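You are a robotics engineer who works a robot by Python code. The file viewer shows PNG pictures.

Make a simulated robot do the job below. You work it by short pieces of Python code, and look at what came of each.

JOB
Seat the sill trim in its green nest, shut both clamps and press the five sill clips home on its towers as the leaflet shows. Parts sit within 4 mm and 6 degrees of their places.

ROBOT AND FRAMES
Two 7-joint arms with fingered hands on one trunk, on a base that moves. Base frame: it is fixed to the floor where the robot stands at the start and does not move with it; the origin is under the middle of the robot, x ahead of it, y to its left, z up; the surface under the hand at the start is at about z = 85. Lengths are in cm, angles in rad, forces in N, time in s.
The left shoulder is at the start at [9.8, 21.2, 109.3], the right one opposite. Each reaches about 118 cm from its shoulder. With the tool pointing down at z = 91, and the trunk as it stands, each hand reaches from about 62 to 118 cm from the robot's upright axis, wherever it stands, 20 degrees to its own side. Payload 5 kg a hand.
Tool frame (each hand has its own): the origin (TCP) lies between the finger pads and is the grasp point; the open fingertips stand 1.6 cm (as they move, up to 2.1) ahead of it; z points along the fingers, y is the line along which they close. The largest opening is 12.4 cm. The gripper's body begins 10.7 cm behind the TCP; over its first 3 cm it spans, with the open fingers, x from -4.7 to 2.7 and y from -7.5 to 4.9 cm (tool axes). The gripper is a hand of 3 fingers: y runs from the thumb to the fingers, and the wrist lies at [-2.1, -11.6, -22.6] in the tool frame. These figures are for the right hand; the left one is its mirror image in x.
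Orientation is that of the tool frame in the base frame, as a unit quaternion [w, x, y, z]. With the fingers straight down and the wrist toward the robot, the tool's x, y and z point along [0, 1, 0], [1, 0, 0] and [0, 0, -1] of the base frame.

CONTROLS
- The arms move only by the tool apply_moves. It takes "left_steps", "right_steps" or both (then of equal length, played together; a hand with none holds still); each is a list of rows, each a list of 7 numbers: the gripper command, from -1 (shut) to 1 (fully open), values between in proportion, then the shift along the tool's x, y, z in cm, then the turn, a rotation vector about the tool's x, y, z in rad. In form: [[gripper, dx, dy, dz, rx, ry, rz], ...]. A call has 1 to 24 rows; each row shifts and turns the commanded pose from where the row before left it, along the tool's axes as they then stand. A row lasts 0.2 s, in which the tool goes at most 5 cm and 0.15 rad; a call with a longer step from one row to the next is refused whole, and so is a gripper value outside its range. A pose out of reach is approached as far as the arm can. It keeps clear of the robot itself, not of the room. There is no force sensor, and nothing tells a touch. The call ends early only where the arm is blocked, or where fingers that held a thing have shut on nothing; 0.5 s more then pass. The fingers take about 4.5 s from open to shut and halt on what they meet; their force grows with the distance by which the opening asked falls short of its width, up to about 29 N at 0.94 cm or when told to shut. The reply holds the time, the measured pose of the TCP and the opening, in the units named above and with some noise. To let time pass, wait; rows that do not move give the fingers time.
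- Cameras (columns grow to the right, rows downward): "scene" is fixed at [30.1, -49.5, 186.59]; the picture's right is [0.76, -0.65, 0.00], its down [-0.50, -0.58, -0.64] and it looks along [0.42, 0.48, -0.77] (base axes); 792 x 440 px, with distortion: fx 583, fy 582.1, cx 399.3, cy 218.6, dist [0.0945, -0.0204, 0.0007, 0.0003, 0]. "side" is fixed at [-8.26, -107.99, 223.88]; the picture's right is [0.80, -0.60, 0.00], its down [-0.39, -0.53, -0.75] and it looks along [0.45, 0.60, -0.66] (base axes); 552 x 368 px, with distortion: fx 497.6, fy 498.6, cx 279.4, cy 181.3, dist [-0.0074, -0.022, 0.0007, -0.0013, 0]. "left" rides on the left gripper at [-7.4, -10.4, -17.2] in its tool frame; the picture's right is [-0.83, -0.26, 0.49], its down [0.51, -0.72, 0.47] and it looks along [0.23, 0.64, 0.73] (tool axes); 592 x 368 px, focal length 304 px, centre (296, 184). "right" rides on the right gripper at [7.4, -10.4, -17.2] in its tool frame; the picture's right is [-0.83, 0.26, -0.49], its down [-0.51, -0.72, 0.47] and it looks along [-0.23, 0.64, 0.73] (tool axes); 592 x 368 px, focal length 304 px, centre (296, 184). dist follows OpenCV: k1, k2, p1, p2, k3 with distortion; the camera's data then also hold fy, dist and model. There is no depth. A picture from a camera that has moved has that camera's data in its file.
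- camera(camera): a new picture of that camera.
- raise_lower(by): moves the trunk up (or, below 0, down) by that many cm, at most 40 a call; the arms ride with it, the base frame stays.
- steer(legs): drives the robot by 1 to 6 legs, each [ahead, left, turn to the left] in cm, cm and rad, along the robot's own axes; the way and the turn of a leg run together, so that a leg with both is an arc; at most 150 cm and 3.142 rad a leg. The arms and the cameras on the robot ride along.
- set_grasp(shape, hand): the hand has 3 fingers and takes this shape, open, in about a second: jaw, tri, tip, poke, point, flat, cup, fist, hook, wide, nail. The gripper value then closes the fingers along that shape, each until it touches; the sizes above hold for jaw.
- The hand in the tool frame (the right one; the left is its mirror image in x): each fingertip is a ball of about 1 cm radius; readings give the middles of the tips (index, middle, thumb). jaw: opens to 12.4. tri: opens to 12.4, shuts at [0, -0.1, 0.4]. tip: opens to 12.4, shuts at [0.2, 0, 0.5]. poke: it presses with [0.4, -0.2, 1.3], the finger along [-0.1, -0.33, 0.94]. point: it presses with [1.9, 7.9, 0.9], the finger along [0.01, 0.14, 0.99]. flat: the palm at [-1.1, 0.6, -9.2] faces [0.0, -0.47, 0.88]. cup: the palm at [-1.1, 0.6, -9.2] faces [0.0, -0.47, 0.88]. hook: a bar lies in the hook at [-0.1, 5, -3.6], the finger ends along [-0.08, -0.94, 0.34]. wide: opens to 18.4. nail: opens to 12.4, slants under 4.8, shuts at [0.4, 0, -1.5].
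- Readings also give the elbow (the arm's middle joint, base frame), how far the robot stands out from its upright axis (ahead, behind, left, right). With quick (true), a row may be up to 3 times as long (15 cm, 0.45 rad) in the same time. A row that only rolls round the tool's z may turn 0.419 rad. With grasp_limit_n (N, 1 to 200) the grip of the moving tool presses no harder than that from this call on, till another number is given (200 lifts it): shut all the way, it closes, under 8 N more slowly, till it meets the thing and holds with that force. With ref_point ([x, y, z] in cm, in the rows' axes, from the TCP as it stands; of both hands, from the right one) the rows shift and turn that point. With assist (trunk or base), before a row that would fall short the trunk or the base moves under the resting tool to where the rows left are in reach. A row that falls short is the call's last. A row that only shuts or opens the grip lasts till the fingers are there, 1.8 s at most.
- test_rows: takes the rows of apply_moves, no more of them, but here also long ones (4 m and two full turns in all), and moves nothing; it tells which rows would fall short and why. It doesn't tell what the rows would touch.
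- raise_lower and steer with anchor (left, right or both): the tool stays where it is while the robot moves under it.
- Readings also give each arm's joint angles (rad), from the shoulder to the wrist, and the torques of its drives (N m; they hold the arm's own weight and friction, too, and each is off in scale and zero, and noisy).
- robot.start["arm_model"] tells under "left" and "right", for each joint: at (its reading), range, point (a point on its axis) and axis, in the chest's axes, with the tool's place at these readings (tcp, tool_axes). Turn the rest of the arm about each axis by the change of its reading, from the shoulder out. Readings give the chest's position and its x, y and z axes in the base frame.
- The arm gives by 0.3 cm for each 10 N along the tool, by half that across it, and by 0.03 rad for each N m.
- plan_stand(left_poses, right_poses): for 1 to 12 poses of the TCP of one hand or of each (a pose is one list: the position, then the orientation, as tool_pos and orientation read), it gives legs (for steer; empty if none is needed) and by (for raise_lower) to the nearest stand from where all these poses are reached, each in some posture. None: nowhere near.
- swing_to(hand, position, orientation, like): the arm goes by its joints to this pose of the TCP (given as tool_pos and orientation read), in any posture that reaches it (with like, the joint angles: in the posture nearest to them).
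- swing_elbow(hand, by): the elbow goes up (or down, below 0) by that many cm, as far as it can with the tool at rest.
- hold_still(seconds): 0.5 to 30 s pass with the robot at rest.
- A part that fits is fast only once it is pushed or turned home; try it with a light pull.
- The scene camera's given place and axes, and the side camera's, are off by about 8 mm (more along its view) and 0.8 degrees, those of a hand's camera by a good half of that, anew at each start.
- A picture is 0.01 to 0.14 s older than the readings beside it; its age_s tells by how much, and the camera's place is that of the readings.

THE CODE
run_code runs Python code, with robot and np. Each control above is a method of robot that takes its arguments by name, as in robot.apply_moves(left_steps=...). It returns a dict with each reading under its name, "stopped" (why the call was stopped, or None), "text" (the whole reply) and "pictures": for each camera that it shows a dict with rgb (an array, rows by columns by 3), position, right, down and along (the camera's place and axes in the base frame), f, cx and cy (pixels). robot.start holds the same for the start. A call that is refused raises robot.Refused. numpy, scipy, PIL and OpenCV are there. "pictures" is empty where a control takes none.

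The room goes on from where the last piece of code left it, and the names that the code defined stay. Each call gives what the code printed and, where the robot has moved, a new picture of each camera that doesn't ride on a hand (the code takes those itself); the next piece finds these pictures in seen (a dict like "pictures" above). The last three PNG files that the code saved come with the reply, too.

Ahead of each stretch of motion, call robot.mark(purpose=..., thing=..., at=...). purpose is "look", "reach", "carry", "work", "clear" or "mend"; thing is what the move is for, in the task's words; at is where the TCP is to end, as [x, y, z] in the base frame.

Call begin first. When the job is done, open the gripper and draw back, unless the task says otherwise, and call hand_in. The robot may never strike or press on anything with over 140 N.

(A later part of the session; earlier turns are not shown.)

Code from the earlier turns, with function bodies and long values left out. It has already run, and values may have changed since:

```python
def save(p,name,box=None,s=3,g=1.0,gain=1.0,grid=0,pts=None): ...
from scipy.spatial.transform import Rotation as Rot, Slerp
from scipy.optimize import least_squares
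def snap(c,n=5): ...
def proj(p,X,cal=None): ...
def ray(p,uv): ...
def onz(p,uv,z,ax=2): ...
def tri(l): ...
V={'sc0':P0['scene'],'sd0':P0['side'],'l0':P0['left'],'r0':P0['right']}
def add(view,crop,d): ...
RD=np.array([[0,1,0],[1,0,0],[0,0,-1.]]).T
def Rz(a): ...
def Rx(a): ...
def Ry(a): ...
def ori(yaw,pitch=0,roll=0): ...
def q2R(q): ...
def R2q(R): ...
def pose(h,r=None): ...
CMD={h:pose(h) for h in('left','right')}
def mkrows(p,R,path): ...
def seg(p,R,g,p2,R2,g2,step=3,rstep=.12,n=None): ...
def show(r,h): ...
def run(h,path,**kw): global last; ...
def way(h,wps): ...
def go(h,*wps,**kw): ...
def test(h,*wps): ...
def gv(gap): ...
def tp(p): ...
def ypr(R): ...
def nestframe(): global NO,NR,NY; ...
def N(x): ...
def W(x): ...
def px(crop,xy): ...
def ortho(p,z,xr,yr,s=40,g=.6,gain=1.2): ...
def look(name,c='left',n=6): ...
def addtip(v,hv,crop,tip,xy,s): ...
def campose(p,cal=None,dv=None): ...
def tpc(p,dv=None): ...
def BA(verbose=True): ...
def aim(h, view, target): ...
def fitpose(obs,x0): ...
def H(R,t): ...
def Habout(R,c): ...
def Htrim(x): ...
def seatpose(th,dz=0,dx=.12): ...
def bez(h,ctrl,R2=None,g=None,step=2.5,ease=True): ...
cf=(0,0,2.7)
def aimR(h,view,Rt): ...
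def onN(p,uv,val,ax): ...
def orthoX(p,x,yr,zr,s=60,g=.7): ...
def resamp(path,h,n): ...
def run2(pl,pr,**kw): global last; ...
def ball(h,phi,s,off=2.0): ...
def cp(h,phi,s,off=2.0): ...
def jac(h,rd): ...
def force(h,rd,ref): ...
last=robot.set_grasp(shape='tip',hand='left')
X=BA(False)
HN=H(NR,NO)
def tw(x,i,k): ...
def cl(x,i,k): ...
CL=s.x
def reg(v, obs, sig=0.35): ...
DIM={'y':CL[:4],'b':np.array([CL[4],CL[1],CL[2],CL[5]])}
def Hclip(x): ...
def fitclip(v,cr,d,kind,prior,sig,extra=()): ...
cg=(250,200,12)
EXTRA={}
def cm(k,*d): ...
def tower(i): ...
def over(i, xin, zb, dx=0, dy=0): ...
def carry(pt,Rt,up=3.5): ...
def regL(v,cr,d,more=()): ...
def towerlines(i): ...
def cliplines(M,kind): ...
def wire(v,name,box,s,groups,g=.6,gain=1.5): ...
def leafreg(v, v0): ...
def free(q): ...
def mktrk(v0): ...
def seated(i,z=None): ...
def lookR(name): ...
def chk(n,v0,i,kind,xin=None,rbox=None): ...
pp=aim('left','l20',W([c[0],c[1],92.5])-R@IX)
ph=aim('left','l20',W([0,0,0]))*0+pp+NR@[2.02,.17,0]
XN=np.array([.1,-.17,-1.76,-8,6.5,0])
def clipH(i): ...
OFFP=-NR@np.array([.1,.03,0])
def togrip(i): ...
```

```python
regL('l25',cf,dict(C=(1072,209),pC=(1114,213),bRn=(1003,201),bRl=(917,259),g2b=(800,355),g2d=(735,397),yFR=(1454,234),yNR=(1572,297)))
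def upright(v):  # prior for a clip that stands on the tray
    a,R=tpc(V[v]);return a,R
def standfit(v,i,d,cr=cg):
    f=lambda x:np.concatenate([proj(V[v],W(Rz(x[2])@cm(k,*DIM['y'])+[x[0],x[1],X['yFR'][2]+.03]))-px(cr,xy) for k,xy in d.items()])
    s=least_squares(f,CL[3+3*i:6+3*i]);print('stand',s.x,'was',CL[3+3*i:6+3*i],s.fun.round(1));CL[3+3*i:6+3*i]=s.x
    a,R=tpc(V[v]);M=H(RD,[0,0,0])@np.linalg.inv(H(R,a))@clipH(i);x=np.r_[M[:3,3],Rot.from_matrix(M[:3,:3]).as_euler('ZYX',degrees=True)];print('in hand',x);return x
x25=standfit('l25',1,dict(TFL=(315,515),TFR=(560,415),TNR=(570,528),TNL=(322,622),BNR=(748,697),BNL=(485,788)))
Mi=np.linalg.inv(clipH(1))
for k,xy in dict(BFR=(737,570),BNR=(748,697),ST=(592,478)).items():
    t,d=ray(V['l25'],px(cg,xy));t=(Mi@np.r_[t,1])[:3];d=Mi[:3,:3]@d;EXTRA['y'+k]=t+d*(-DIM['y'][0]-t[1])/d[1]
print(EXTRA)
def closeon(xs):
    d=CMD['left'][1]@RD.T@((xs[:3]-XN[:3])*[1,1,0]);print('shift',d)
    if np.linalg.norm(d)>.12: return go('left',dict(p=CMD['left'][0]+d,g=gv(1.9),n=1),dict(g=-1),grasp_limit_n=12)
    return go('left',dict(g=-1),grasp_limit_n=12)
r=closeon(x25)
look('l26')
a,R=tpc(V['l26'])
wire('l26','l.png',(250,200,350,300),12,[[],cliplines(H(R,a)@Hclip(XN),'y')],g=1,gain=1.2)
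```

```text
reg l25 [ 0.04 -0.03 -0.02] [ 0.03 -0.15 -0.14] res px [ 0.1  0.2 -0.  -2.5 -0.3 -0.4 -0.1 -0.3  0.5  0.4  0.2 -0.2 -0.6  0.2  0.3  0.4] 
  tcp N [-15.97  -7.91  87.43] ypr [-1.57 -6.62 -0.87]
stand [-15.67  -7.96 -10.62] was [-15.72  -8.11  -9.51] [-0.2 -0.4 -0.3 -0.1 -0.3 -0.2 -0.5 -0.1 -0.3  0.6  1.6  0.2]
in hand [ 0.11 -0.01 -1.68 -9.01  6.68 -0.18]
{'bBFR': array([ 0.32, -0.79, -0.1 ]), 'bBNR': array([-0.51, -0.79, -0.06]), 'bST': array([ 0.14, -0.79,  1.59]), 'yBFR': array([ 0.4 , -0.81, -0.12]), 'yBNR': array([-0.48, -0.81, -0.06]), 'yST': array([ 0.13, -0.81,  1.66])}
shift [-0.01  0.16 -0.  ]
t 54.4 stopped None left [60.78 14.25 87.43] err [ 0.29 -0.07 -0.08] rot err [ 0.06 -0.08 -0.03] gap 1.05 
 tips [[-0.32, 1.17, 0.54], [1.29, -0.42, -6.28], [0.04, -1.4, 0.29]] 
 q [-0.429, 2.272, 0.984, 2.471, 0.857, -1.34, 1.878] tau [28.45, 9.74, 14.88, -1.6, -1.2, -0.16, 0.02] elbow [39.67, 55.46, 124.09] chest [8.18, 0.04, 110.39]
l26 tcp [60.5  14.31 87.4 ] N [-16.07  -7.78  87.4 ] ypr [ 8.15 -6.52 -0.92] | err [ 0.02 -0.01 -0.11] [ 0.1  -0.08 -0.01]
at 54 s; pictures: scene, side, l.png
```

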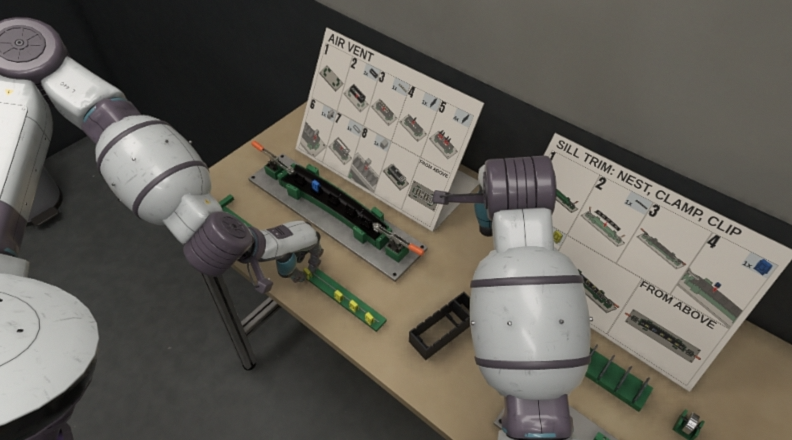

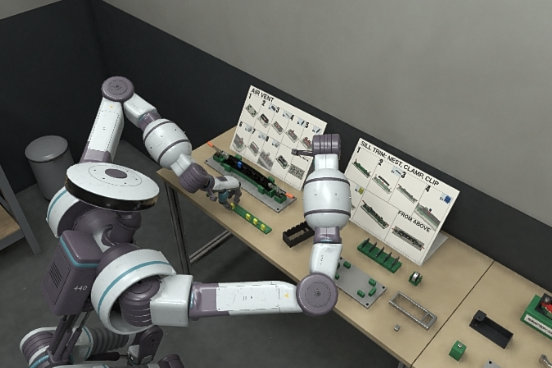

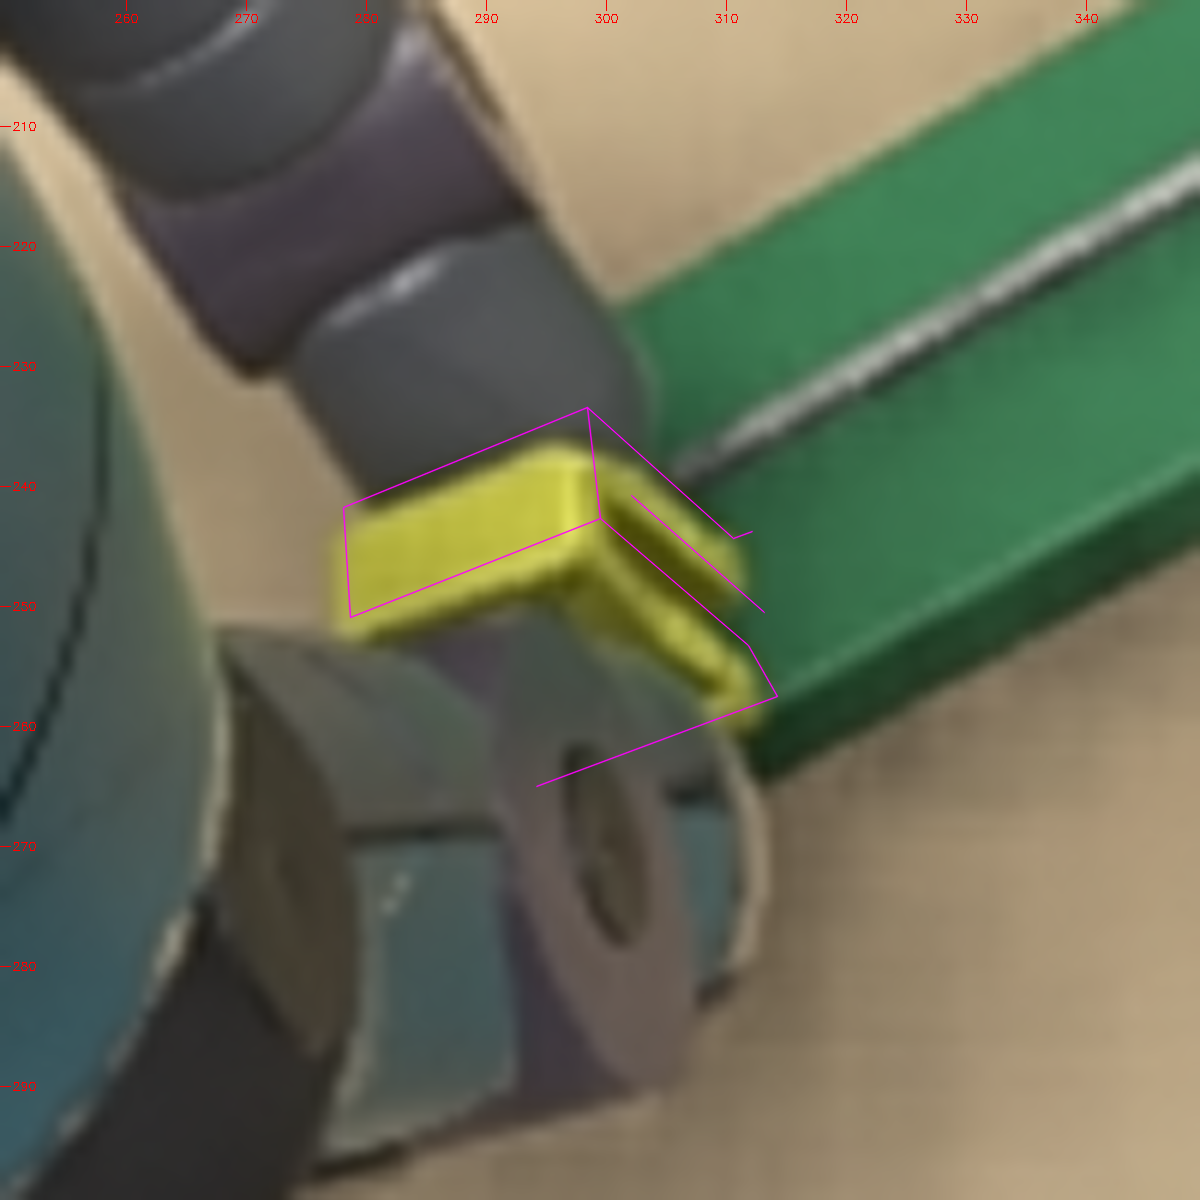

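```python
PS=[.3,.3,.04,5,5,5]
x26=fitclip('l26',cg,dict(TFL=(325,535),TFR=(570,437),TNR=(580,550),TNL=(333,640),yBNR=(763,718),yBFR=(750,590),yST=(603,500)),'y',[0,-.1,-1.68,-8.5,6.5,0],PS)
def tocarry(i,xin,n):
    po,Ro=over(i,xin,91.6)
    robot.mark(purpose='carry',thing='yellow sill clip',at=over(i,xin,89.5)[0].tolist())
    r=carry(po+OFFP,Ro)
    look(f'l{n}');lookR(f'r{n}')
    a,R=tpc(V[f'l{n}']);M=H(R,a)@Hclip(xin)
    save(V[f'l{n}'],'l.png',s=2.7,g=0.65,grid=20)
    wire(f'l{n}','l2.png',(250,200,350,300),12,[[],cliplines(M,'y')],g=.6,gain=1)
tocarry(1,x26,27)
```

```text
l26 clip in hand [-0.04 -0.05 -1.69 -8.91  6.44 -0.23] sd [0.03 0.03 0.04 0.95 0.81 0.8 ] res [-0.  -0.2 -0.  -0.1  0.  -0.1 -0.3  0.4 -0.   0.   0.1 -0.   0.2 -0. ] 
  in N: bottom [-15.93  -7.86  85.72] ypr [-10.32  -0.13  -0.13]
t 57.2 stopped None left [73.36 34.57 93.23] err [ 0.22  0.02 -0.05] rot err [ 0.32 -0.07  0.03] gap 1.04 
 tips [[-0.32, 1.17, 0.54], [1.26, -0.25, -7.11], [0.08, -1.51, 0.27]] 
 q [-0.295, 1.988, 0.92, 2.129, 1.0, -1.185, 1.419] tau [27.98, 19.66, 18.12, -2.8, -1.08, 0.49, 0.09] elbow [28.68, 63.93, 120.83] chest [8.13, 0.09, 110.5]
l27 tcp [73.3  34.68 93.21] N [-0.09 10.19 93.21] ypr [18.39 -6.64 -0.62] | err [ 0.17  0.13 -0.07] [-0.06 -0.24  0.15]
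right shift [-0.16 -0.21]
at 57 s; pictures: scene, side, l.png, l2.png
```

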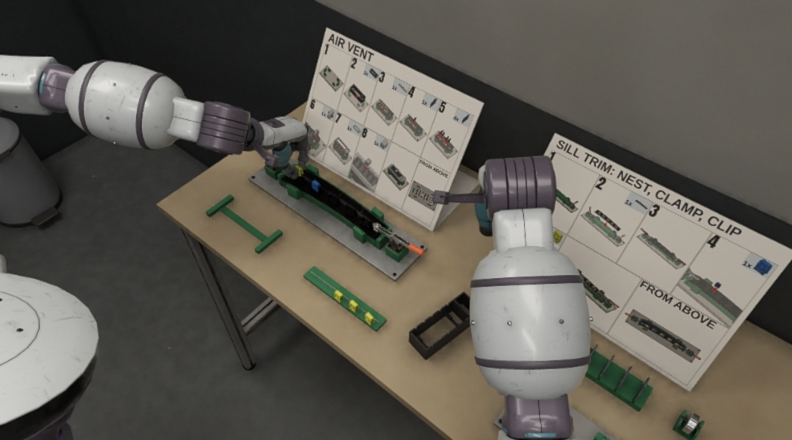

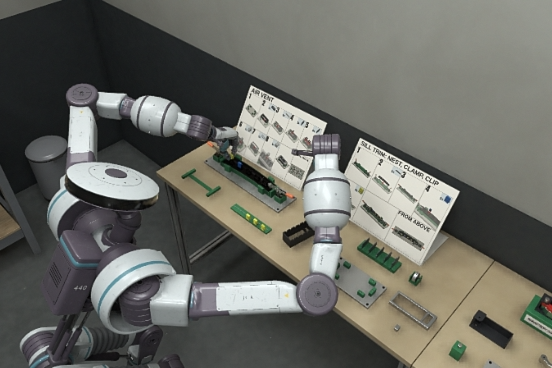

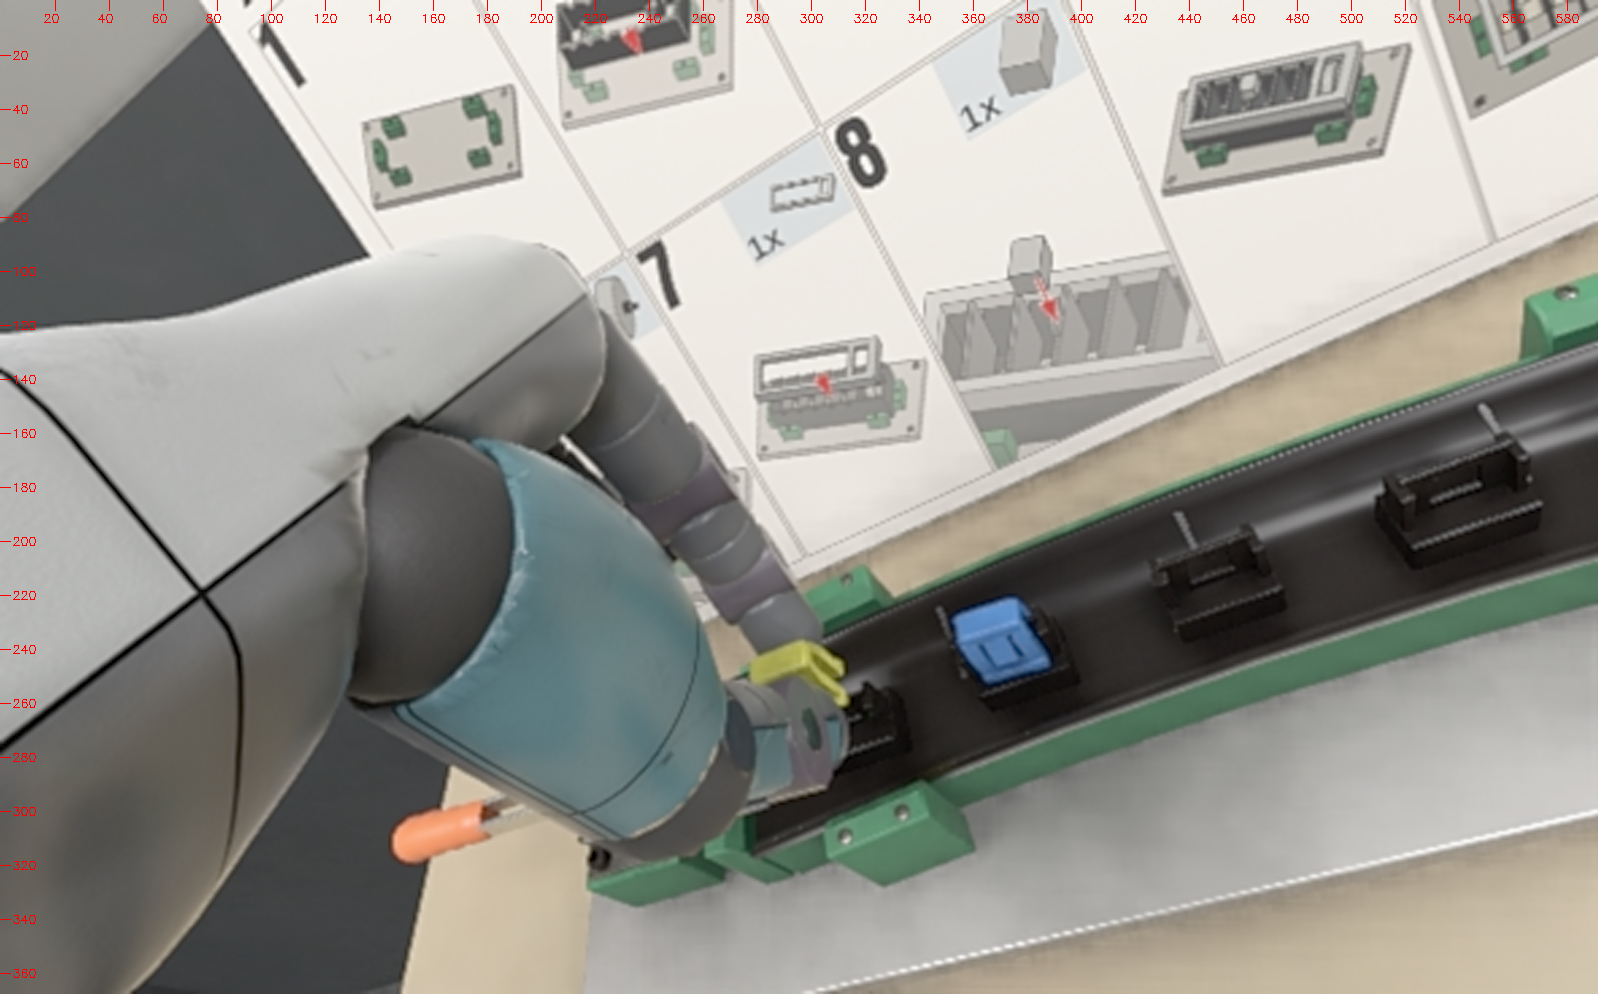

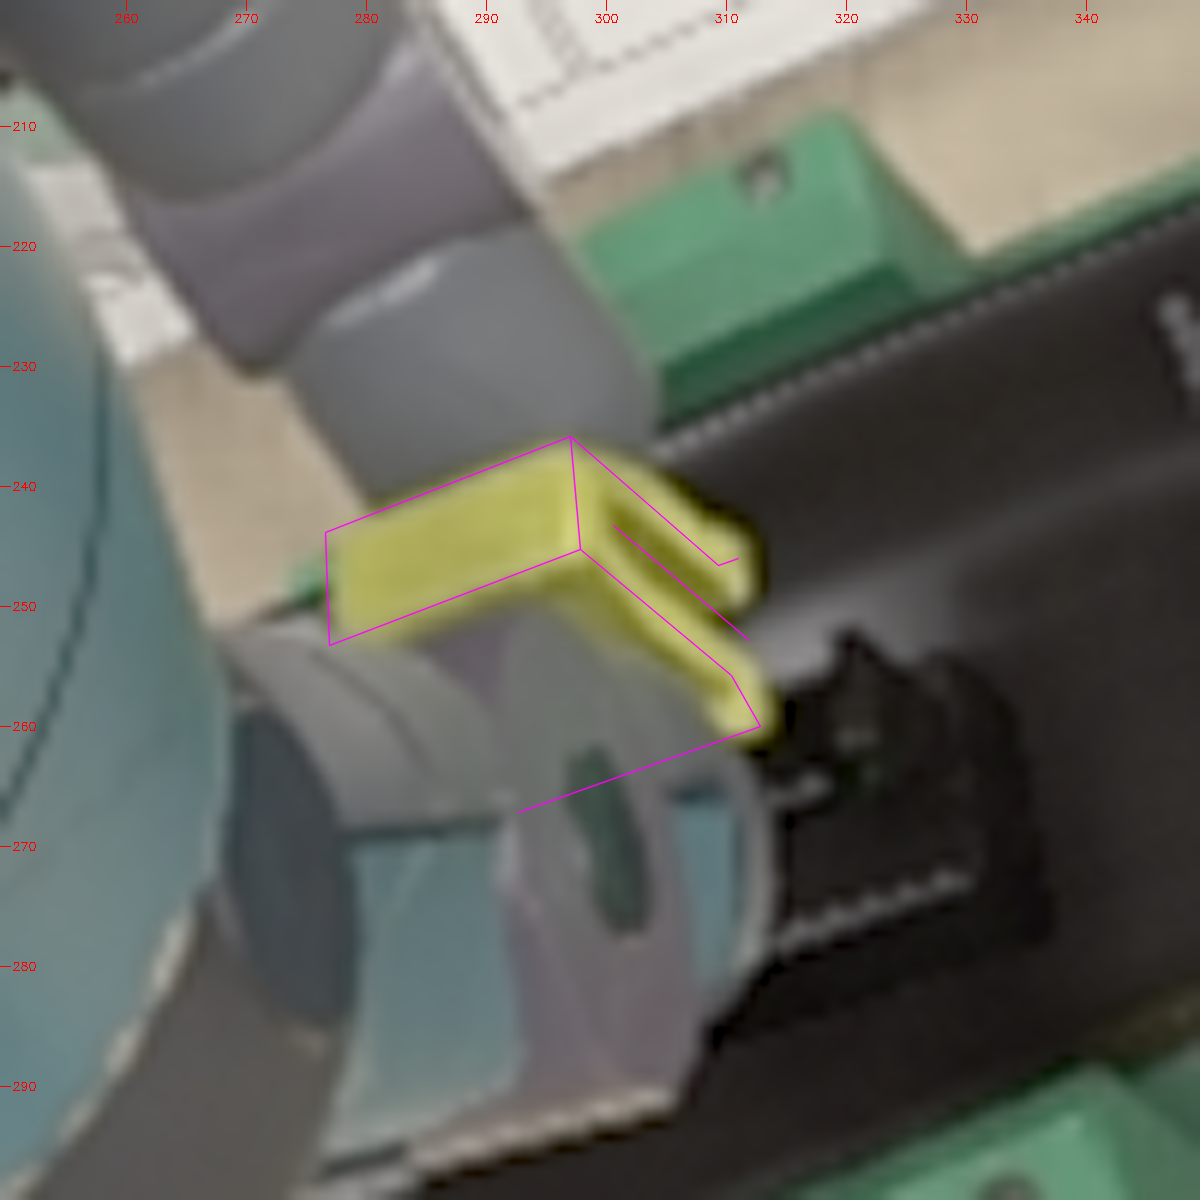

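```python
leafreg('l27','l17')
regL('l27',cf,dict(g3a=(1567,293),g1a=(845,837),g1c=(902,812),g1b=(975,848),g1d=(884,886),T4NL=(1412,546),T4NR=(1541,501),T3NL=(1175,623),T3NR=(1283,584)),[(cg,dict(g4c=(764,177),T1rR=(855,738),T1fR=(848,632)))])
mktrk('l27')
def corr(v,i,xin):
    a,R=tpc(V[v]);M=np.linalg.inv(HN)@H(R,a)@Hclip(xin);d=tower(i)-M[:3,3];print('to blade top',d,'clip ypr',Rot.from_matrix(M[:3,:3]).as_euler('ZYX',degrees=True));return d
x27=x26+[0,-.03,0,0,0,0]
d=corr('l27',1,x27); ref=last
def insert(d):
    pb=CMD['left'][0]+NR@d   # command that puts the clip's bottom at the blade's top
    go('left',dict(p=pb+[0,0,.3],n=1),dict(p=pb+[0,0,-.6],n=3));return pb
if np.linalg.norm(d[:2])<.3:
    pb=insert(d); chk(28,'l27',1,'y',x27)
```

```text
trk l27 65 rms 0.16 tcp N [-0.07 10.14 93.2 ] ypr [ 8.89 -6.47 -0.42] true-cmd [ 0.2   0.05 -0.08]
reg l27 [ 0.01 -0.01 -0.11] [-0.    0.   -0.05] res px [-0.3 -0.4  0.1 -0.4  0.2 -0.1 -0.1  0.3  0.   0.   0.3  0.   0.2  0.1 -0.2  0.2 -0.6  0.9  0.1 -0.1  0.4 -0.3 -0.2  0. ] 
  tcp N [-0.08 10.18 93.1 ] ypr [ 8.83 -6.64 -0.63]
to blade top [-0.1  -0.04 -0.66] clip ypr [-0.09 -0.21  0.18]
t 58.4 stopped None left [73.23 34.67 92.35] err [0.19 0.17 0.33] rot err [ 0.09 -0.19  0.01] gap 1.08 
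 tips [[-0.32, 1.17, 0.54], [1.26, -0.25, -7.11], [0.08, -1.4, 0.35]] 
 q [-0.316, 1.984, 0.929, 2.135, 0.984, -1.183, 1.429] tau [24.09, 18.6, 15.83, -1.03, -0.37, 0.56, -0.09] elbow [28.63, 63.96, 120.27] chest [8.17, -0.06, 110.35]
l28 tcp [73.11 34.54 92.52] N [-0.3  10.08 92.52] ypr [18.5  -6.59 -0.79] | err [0.06 0.05 0.49] [ 0.05 -0.18 -0.02]
right shift [0.18 0.09]
trk l28 82 rms 0.06 tcp N [-0.28 10.06 92.27] ypr [ 8.87 -6.69 -0.77] true-cmd [0.1  0.01 0.25]
F [1.34 0.92 4.47]
clip bottom if unslipped [-0.11  9.98 90.59] tower [-0.02 10.07 90.77]
at 58 s; pictures: scene, side, c28.png
```

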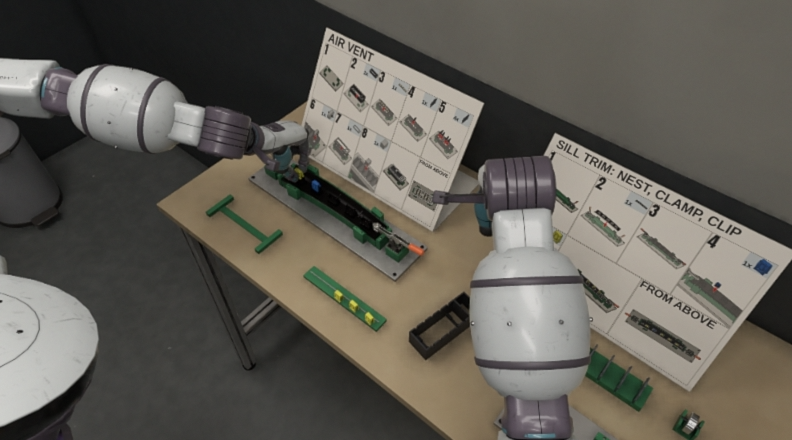

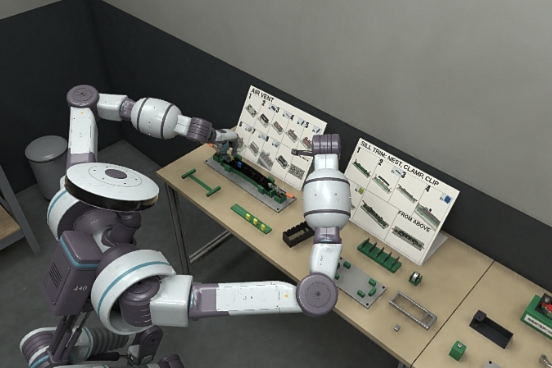

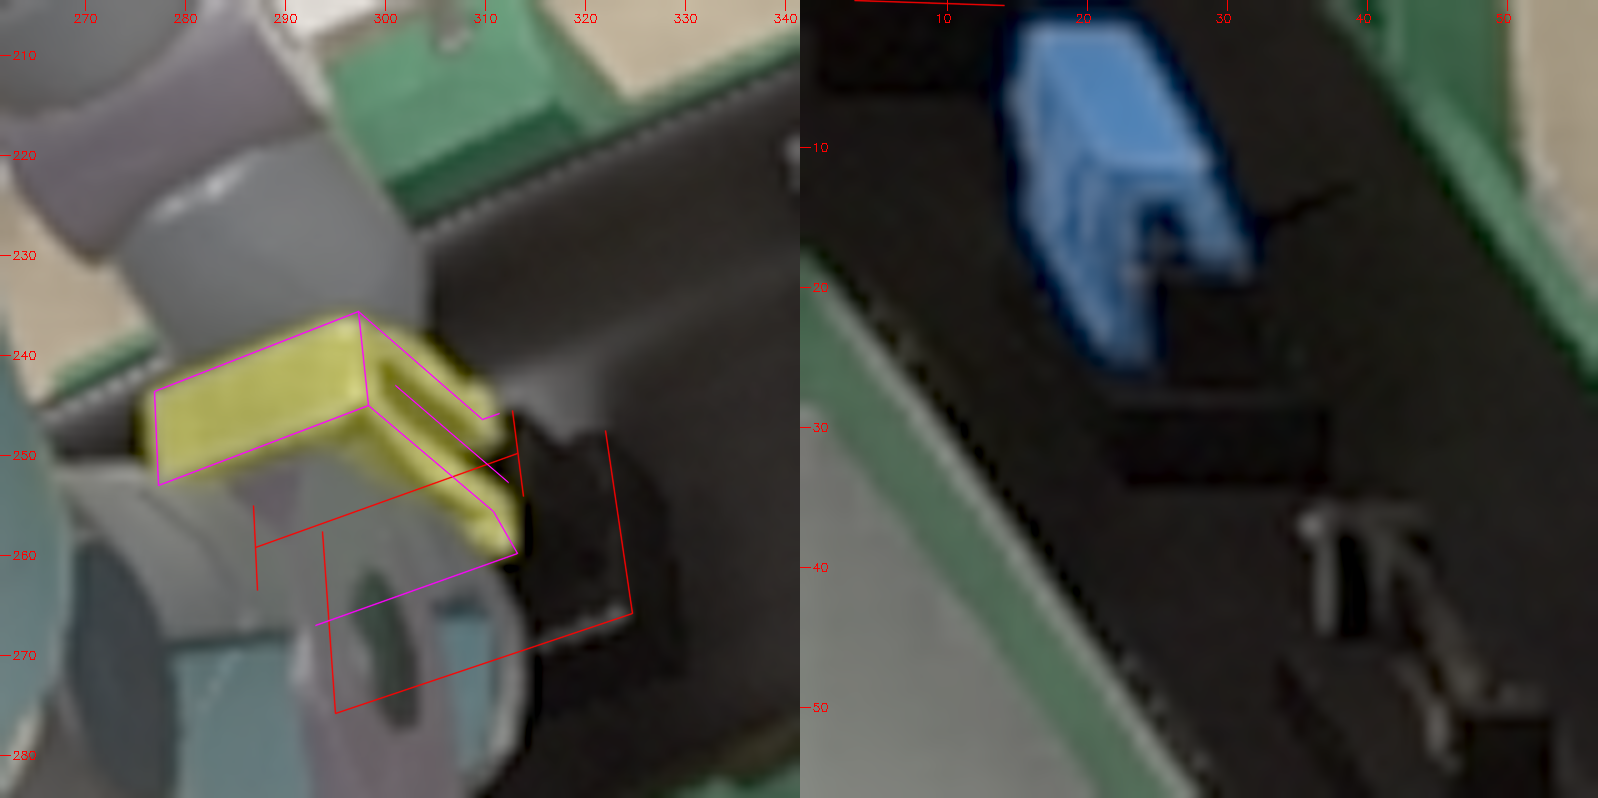

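```python
pb=pb+NR@[.14,.13,0]
p=CMD['left'][0]
r=go('left',dict(p=p+[0,0,.42],n=1),dict(p=pb+[0,0,-.13],n=1),dict(p=pb+[0,0,-.65],n=2))
chk(29,'l27',1,'y',x27)
```

```text
t 59.4 stopped None left [73.17 34.49 92.38] err [ 0.01 -0.16  0.41] rot err [-0.07 -0.22 -0.06] gap 1.09 
 tips [[-0.35, 1.2, 0.35], [1.26, -0.25, -7.11], [0.08, -1.4, 0.35]] 
 q [-0.314, 1.983, 0.925, 2.133, 0.983, -1.18, 1.429] tau [21.88, 17.74, 14.17, -1.58, -0.14, 0.34, -0.03] elbow [28.44, 63.86, 120.36] chest [8.14, -0.06, 110.36]
l29 tcp [73.1  34.58 92.24] N [-0.31 10.12 92.24] ypr [18.43 -6.65 -0.89] | err [-0.06 -0.07  0.26] [-0.02 -0.24 -0.12]
right shift [0.26 0.11]
trk l29 82 rms 0.08 tcp N [-0.25 10.14 92.22] ypr [ 8.83 -6.73 -0.88] true-cmd [-0.01 -0.03  0.25]
F [-0.24  0.54  8.22]
clip bottom if unslipped [-0.08 10.06 90.54] tower [-0.02 10.07 90.77]
at 59 s; pictures: scene, side, c29.png
```

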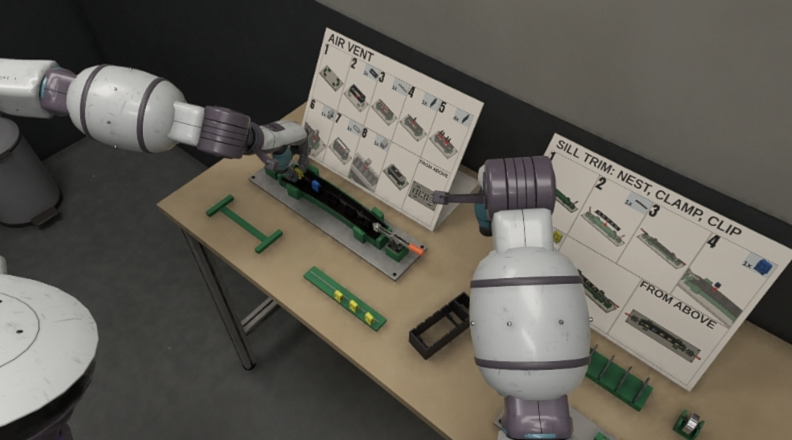

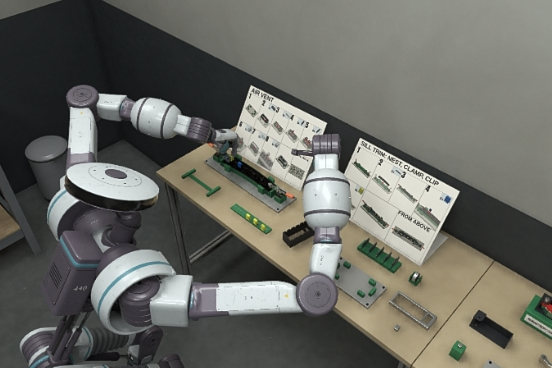

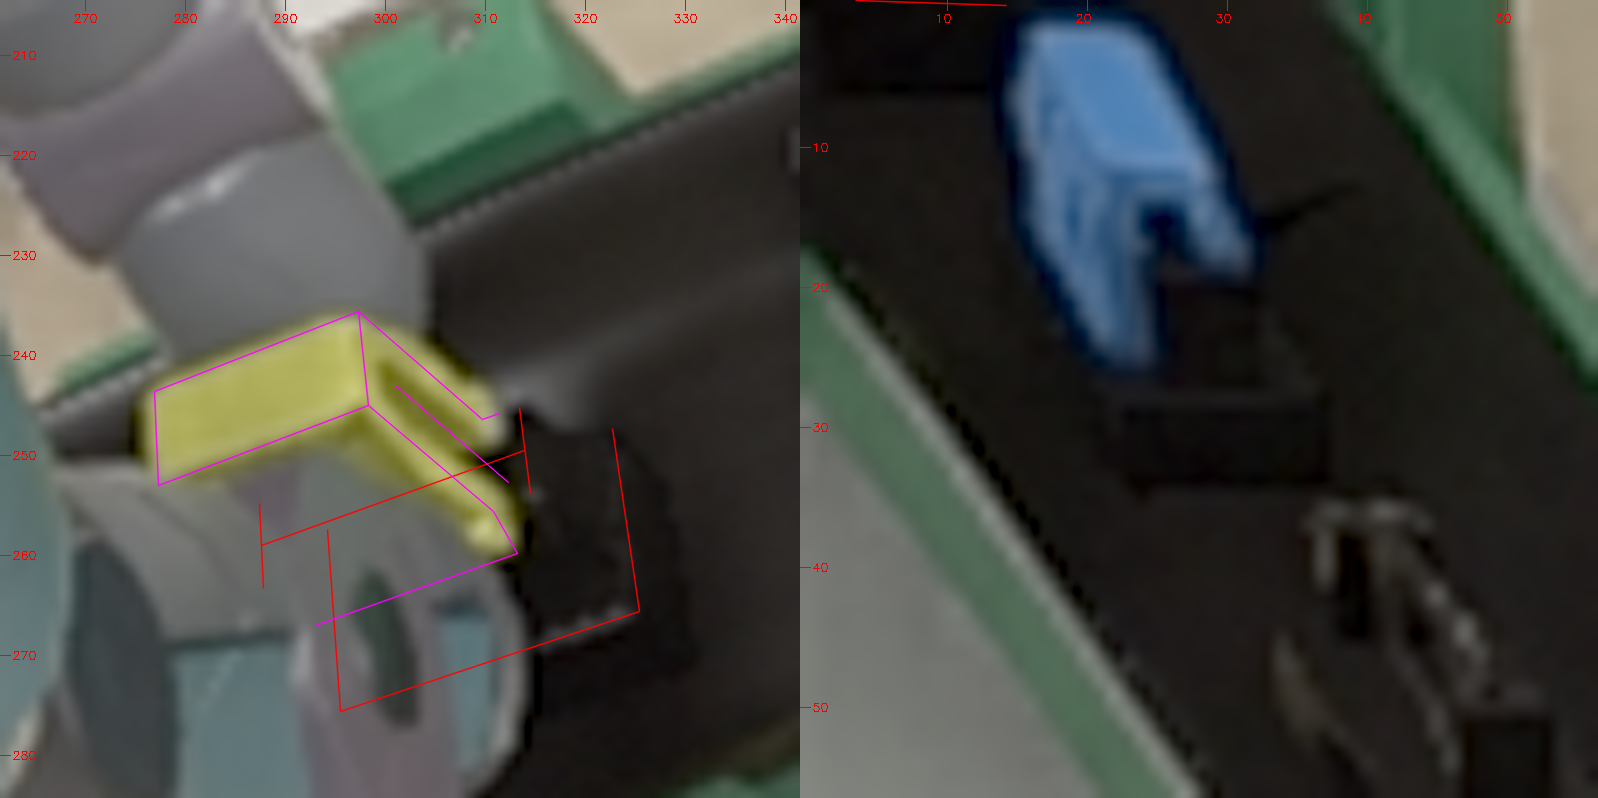

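```python
robot.mark(purpose='mend',thing='yellow sill clip',at=over(1,x27,90.2)[0].tolist())
r=go('left',dict(p=pb+[0,0,.05],n=1))
chk(30,'l27',1,'y',x27)
V['l30h']=snap('left',16);V['l30h']['dv']=V['l30']['dv']
save(V['l30h'],'l.png',(285,225,335,275),s=20,g=.5,gain=1.2,grid=5)
save(V['l17'],'l2.png',(285,225,335,275),s=20,g=.5,gain=1.2,grid=5)
```

```text
t 60.0 stopped None left [73.21 34.77 92.46] err [ 0.05  0.12 -0.21] rot err [-0.17 -0.15  0.16] gap 1.08 
 tips [[-0.35, 1.2, 0.35], [1.26, -0.25, -7.11], [0.08, -1.4, 0.35]] 
 q [-0.309, 1.983, 0.925, 2.131, 0.993, -1.183, 1.422] tau [27.97, 19.32, 19.02, -1.94, -1.06, 0.49, 0.16] elbow [28.68, 64.0, 120.25] chest [8.16, 0.02, 110.4]
l30 tcp [73.14 34.64 92.47] N [-0.25 10.17 92.47] ypr [18.47 -6.36 -0.89] | err [-0.02 -0.01 -0.21] [ 0.02  0.04 -0.12]
right shift [-0.09 -0.16]
trk l30 86 rms 0.05 tcp N [-0.17 10.2  92.4 ] ypr [ 8.84 -6.43 -0.84] true-cmd [ 0.06  0.02 -0.27]
F [ 1.5   0.28 -1.74]
clip bottom if unslipped [-0.01 10.12 90.72] tower [-0.02 10.07 90.77]
at 60 s; pictures: scene, side, c30.png, l.png, l2.png
```

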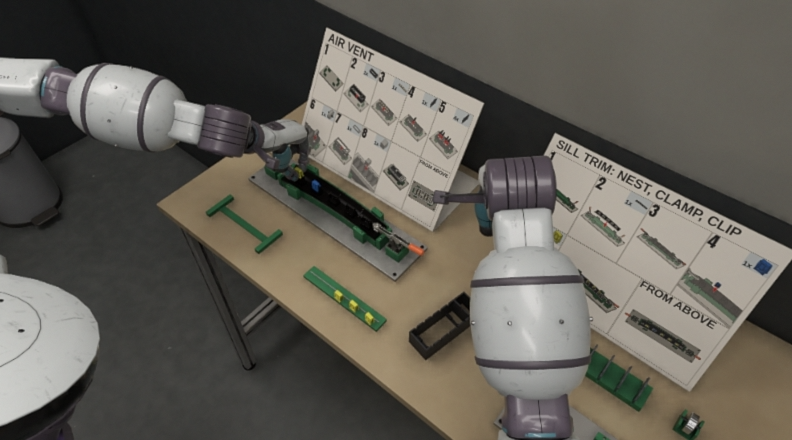

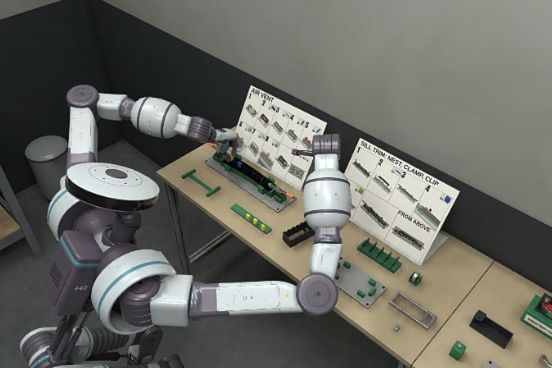

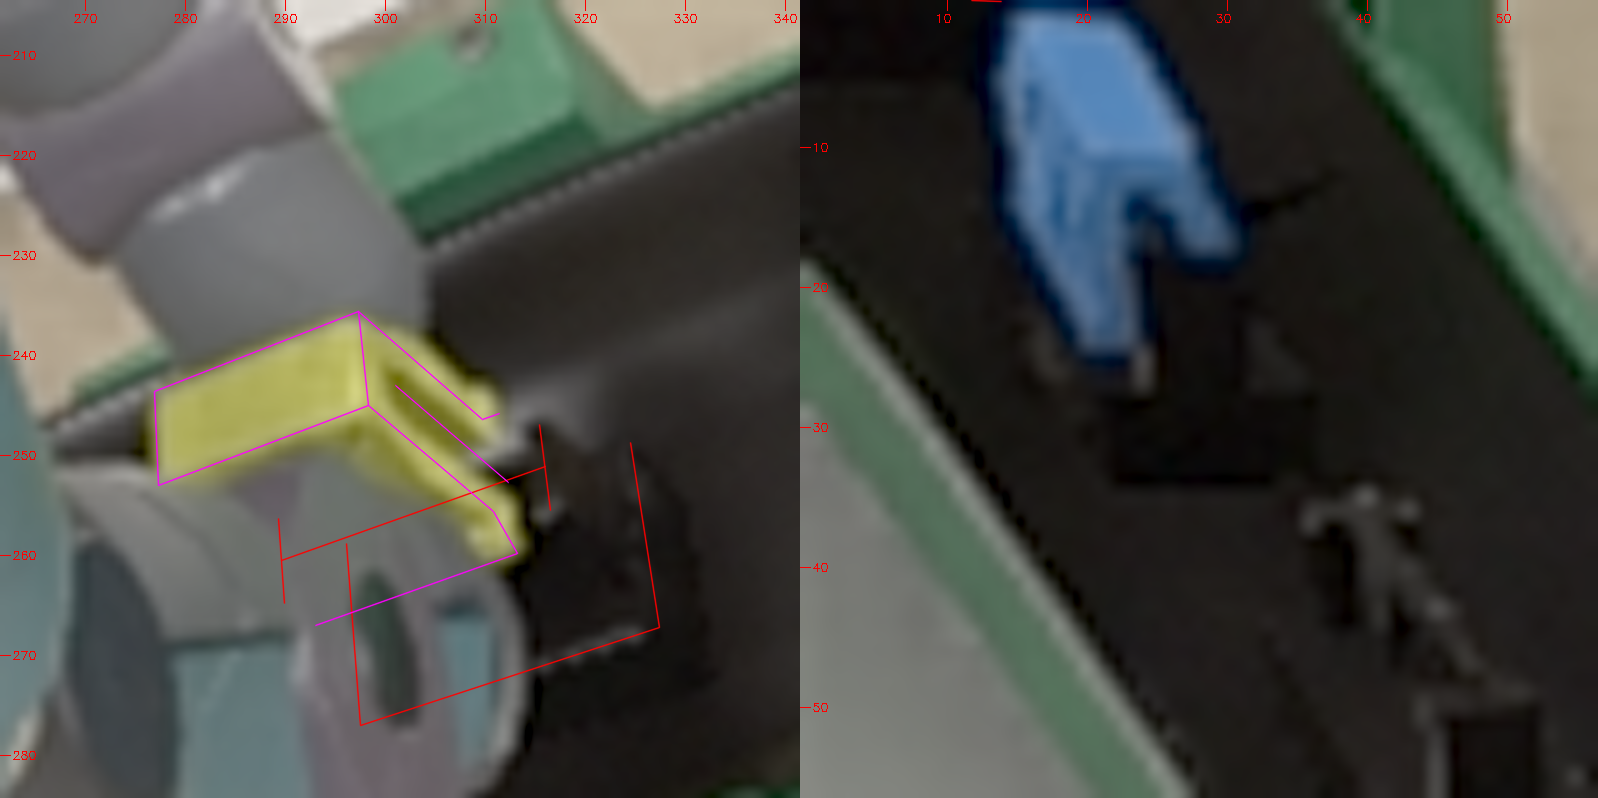

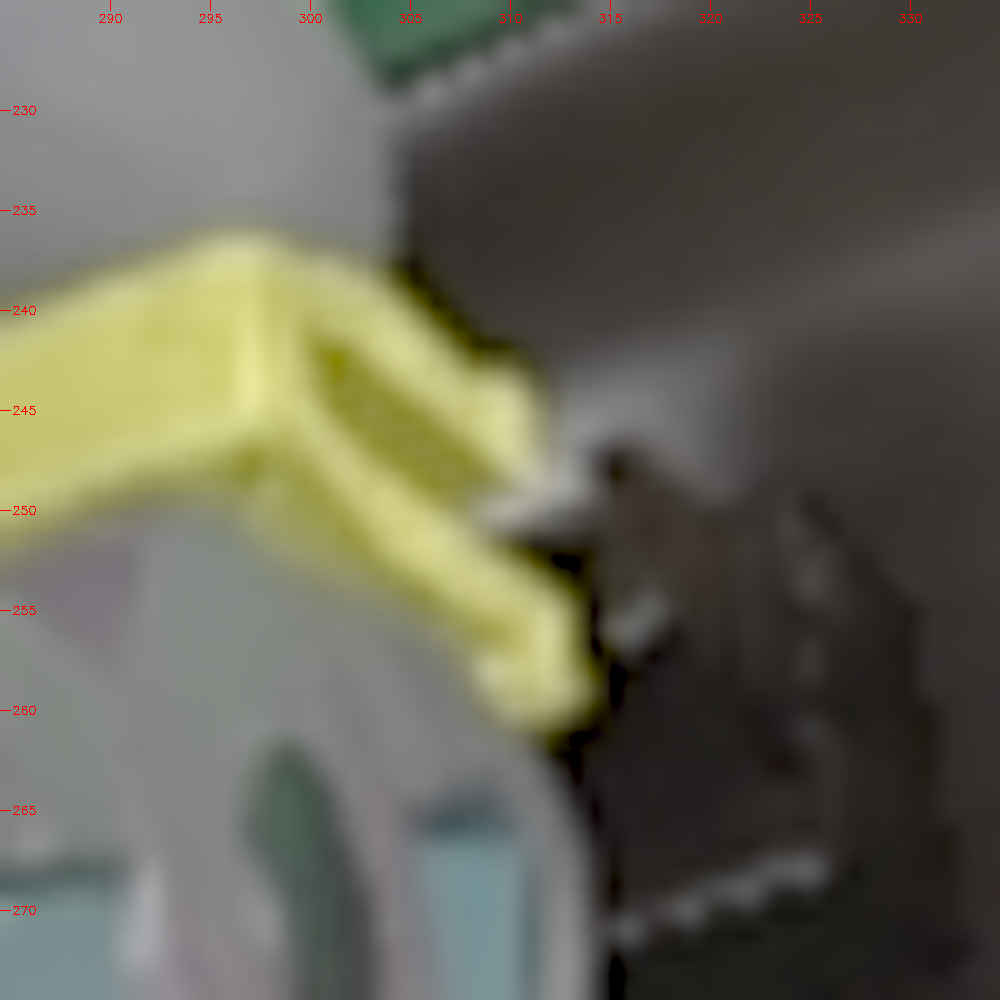

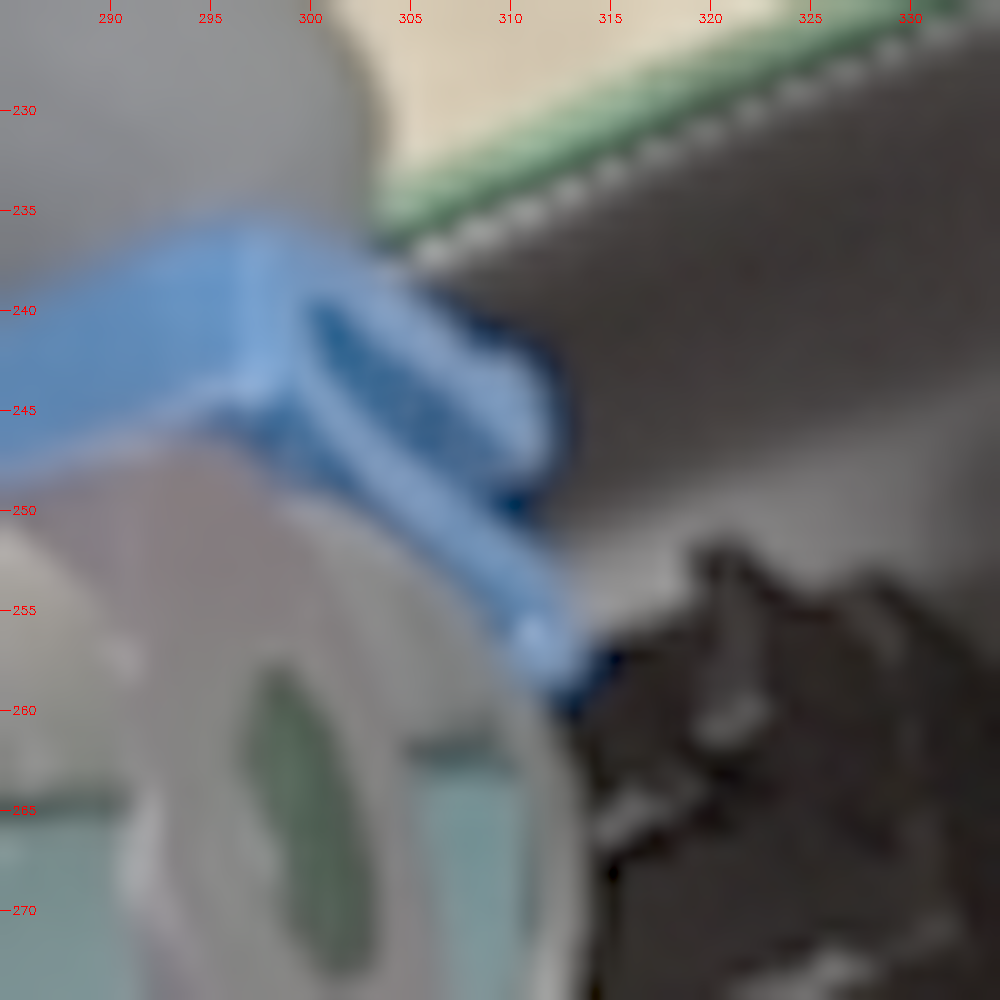

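```python
pb=pb+NR@[.14,0,0]
r=go('left',dict(p=pb+[0,0,.1],n=1),dict(p=pb+[0,0,-.65],n=4))
chk(31,'l27',1,'y',x27)
```

```text
t 61.3 stopped None left [73.43 34.63 92.14] err [ 0.13 -0.04  0.17] rot err [-0.06 -0.22 -0.16] gap 1.09 
 tips [[-0.3, 1.22, 0.51], [1.26, -0.25, -7.11], [-0.12, -1.53, 0.3]] 
 q [-0.314, 1.984, 0.922, 2.129, 0.984, -1.176, 1.428] tau [25.04, 18.26, 16.42, -1.34, -0.75, 0.69, 0.01] elbow [28.63, 63.58, 120.07] chest [8.12, 0.02, 110.41]
l31 tcp [73.4  34.72 92.12] N [ 0.02 10.21 92.12] ypr [18.41 -6.54 -0.88] | err [0.1  0.05 0.14] [-0.04 -0.14 -0.11]
right shift [0.23 0.1 ]
trk l31 82 rms 0.06 tcp N [-0.07 10.22 92.04] ypr [ 8.86 -6.55 -0.84] true-cmd [0.02 0.04 0.07]
F [0.09 1.15 3.42]
clip bottom if unslipped [ 0.09 10.14 90.36] tower [-0.02 10.07 90.77]
at 61 s; pictures: scene, side, c31.png
```

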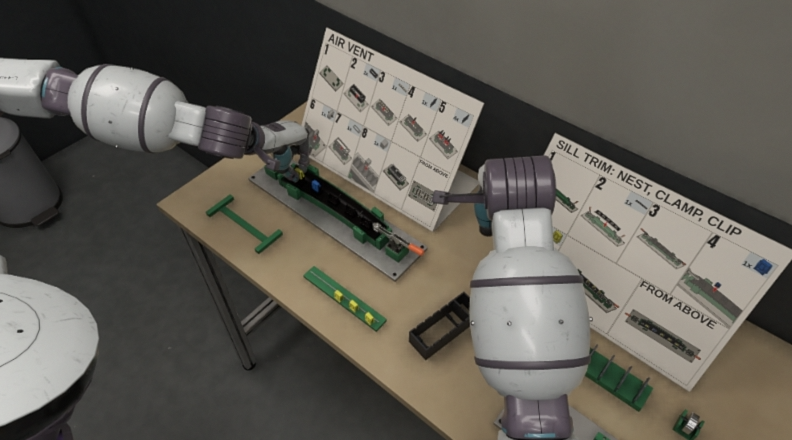

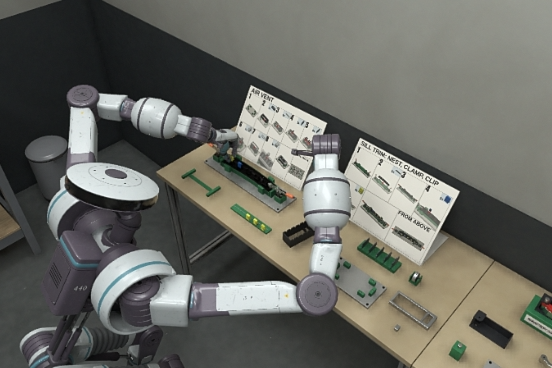

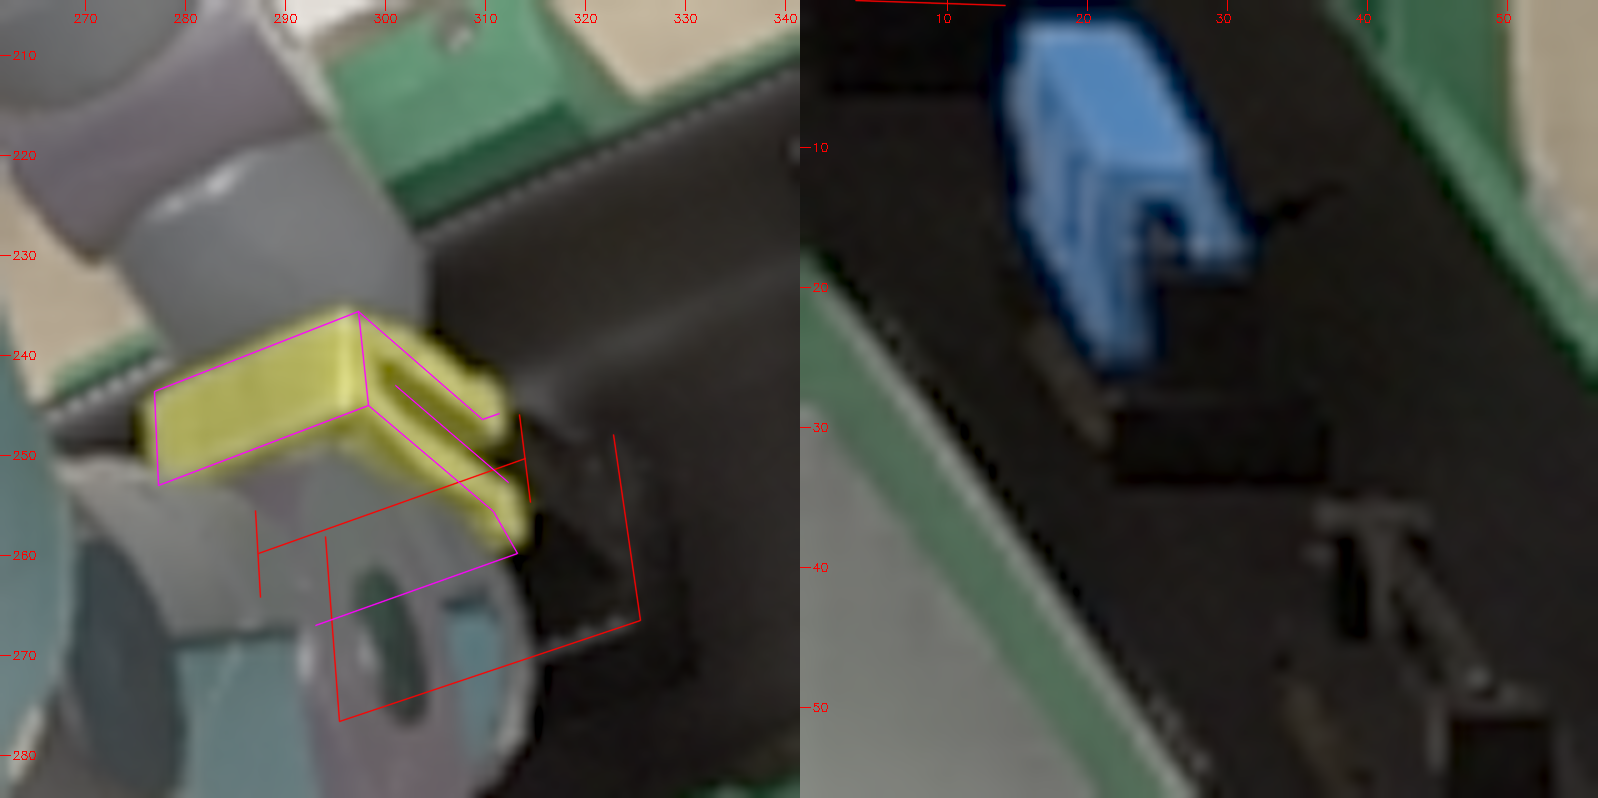

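```python
robot.mark(purpose='work',thing='yellow sill clip',at=over(1,x27,89.5)[0].tolist())
pb=pb+NR@[0,-.05,0]
r=go('left',dict(p=pb+[0,0,-1.2],n=3))
chk(32,'l27',1,'y',x27)
```

```text
t 62.2 stopped None left [73.39 34.69 91.53] err [0.08 0.07 0.11] rot err [-0.08 -0.22  0.1 ] gap 1.11 
 tips [[-0.3, 1.22, 0.51], [1.26, -0.25, -7.11], [0.03, -1.37, 0.31]] 
 q [-0.321, 1.986, 0.916, 2.128, 0.976, -1.171, 1.435] tau [24.54, 18.24, 16.04, -1.23, -0.45, 1.0, 0.13] elbow [29.12, 63.99, 119.98] chest [8.13, 0.03, 110.41]
l32 tcp [73.43 34.8  91.63] N [ 0.06 10.29 91.63] ypr [18.51 -6.52 -0.76] | err [0.13 0.18 0.2 ] [ 0.06 -0.12  0.01]
right shift [0.23 0.05]
trk l32 73 rms 0.1 tcp N [ 0.03 10.28 91.51] ypr [ 8.8  -6.68 -0.86] true-cmd [0.13 0.15 0.09]
F [-0.69  2.66  5.18]
clip bottom if unslipped [ 0.2  10.2  89.83] tower [-0.02 10.07 90.77]
at 62 s; pictures: scene, side, c32.png
```

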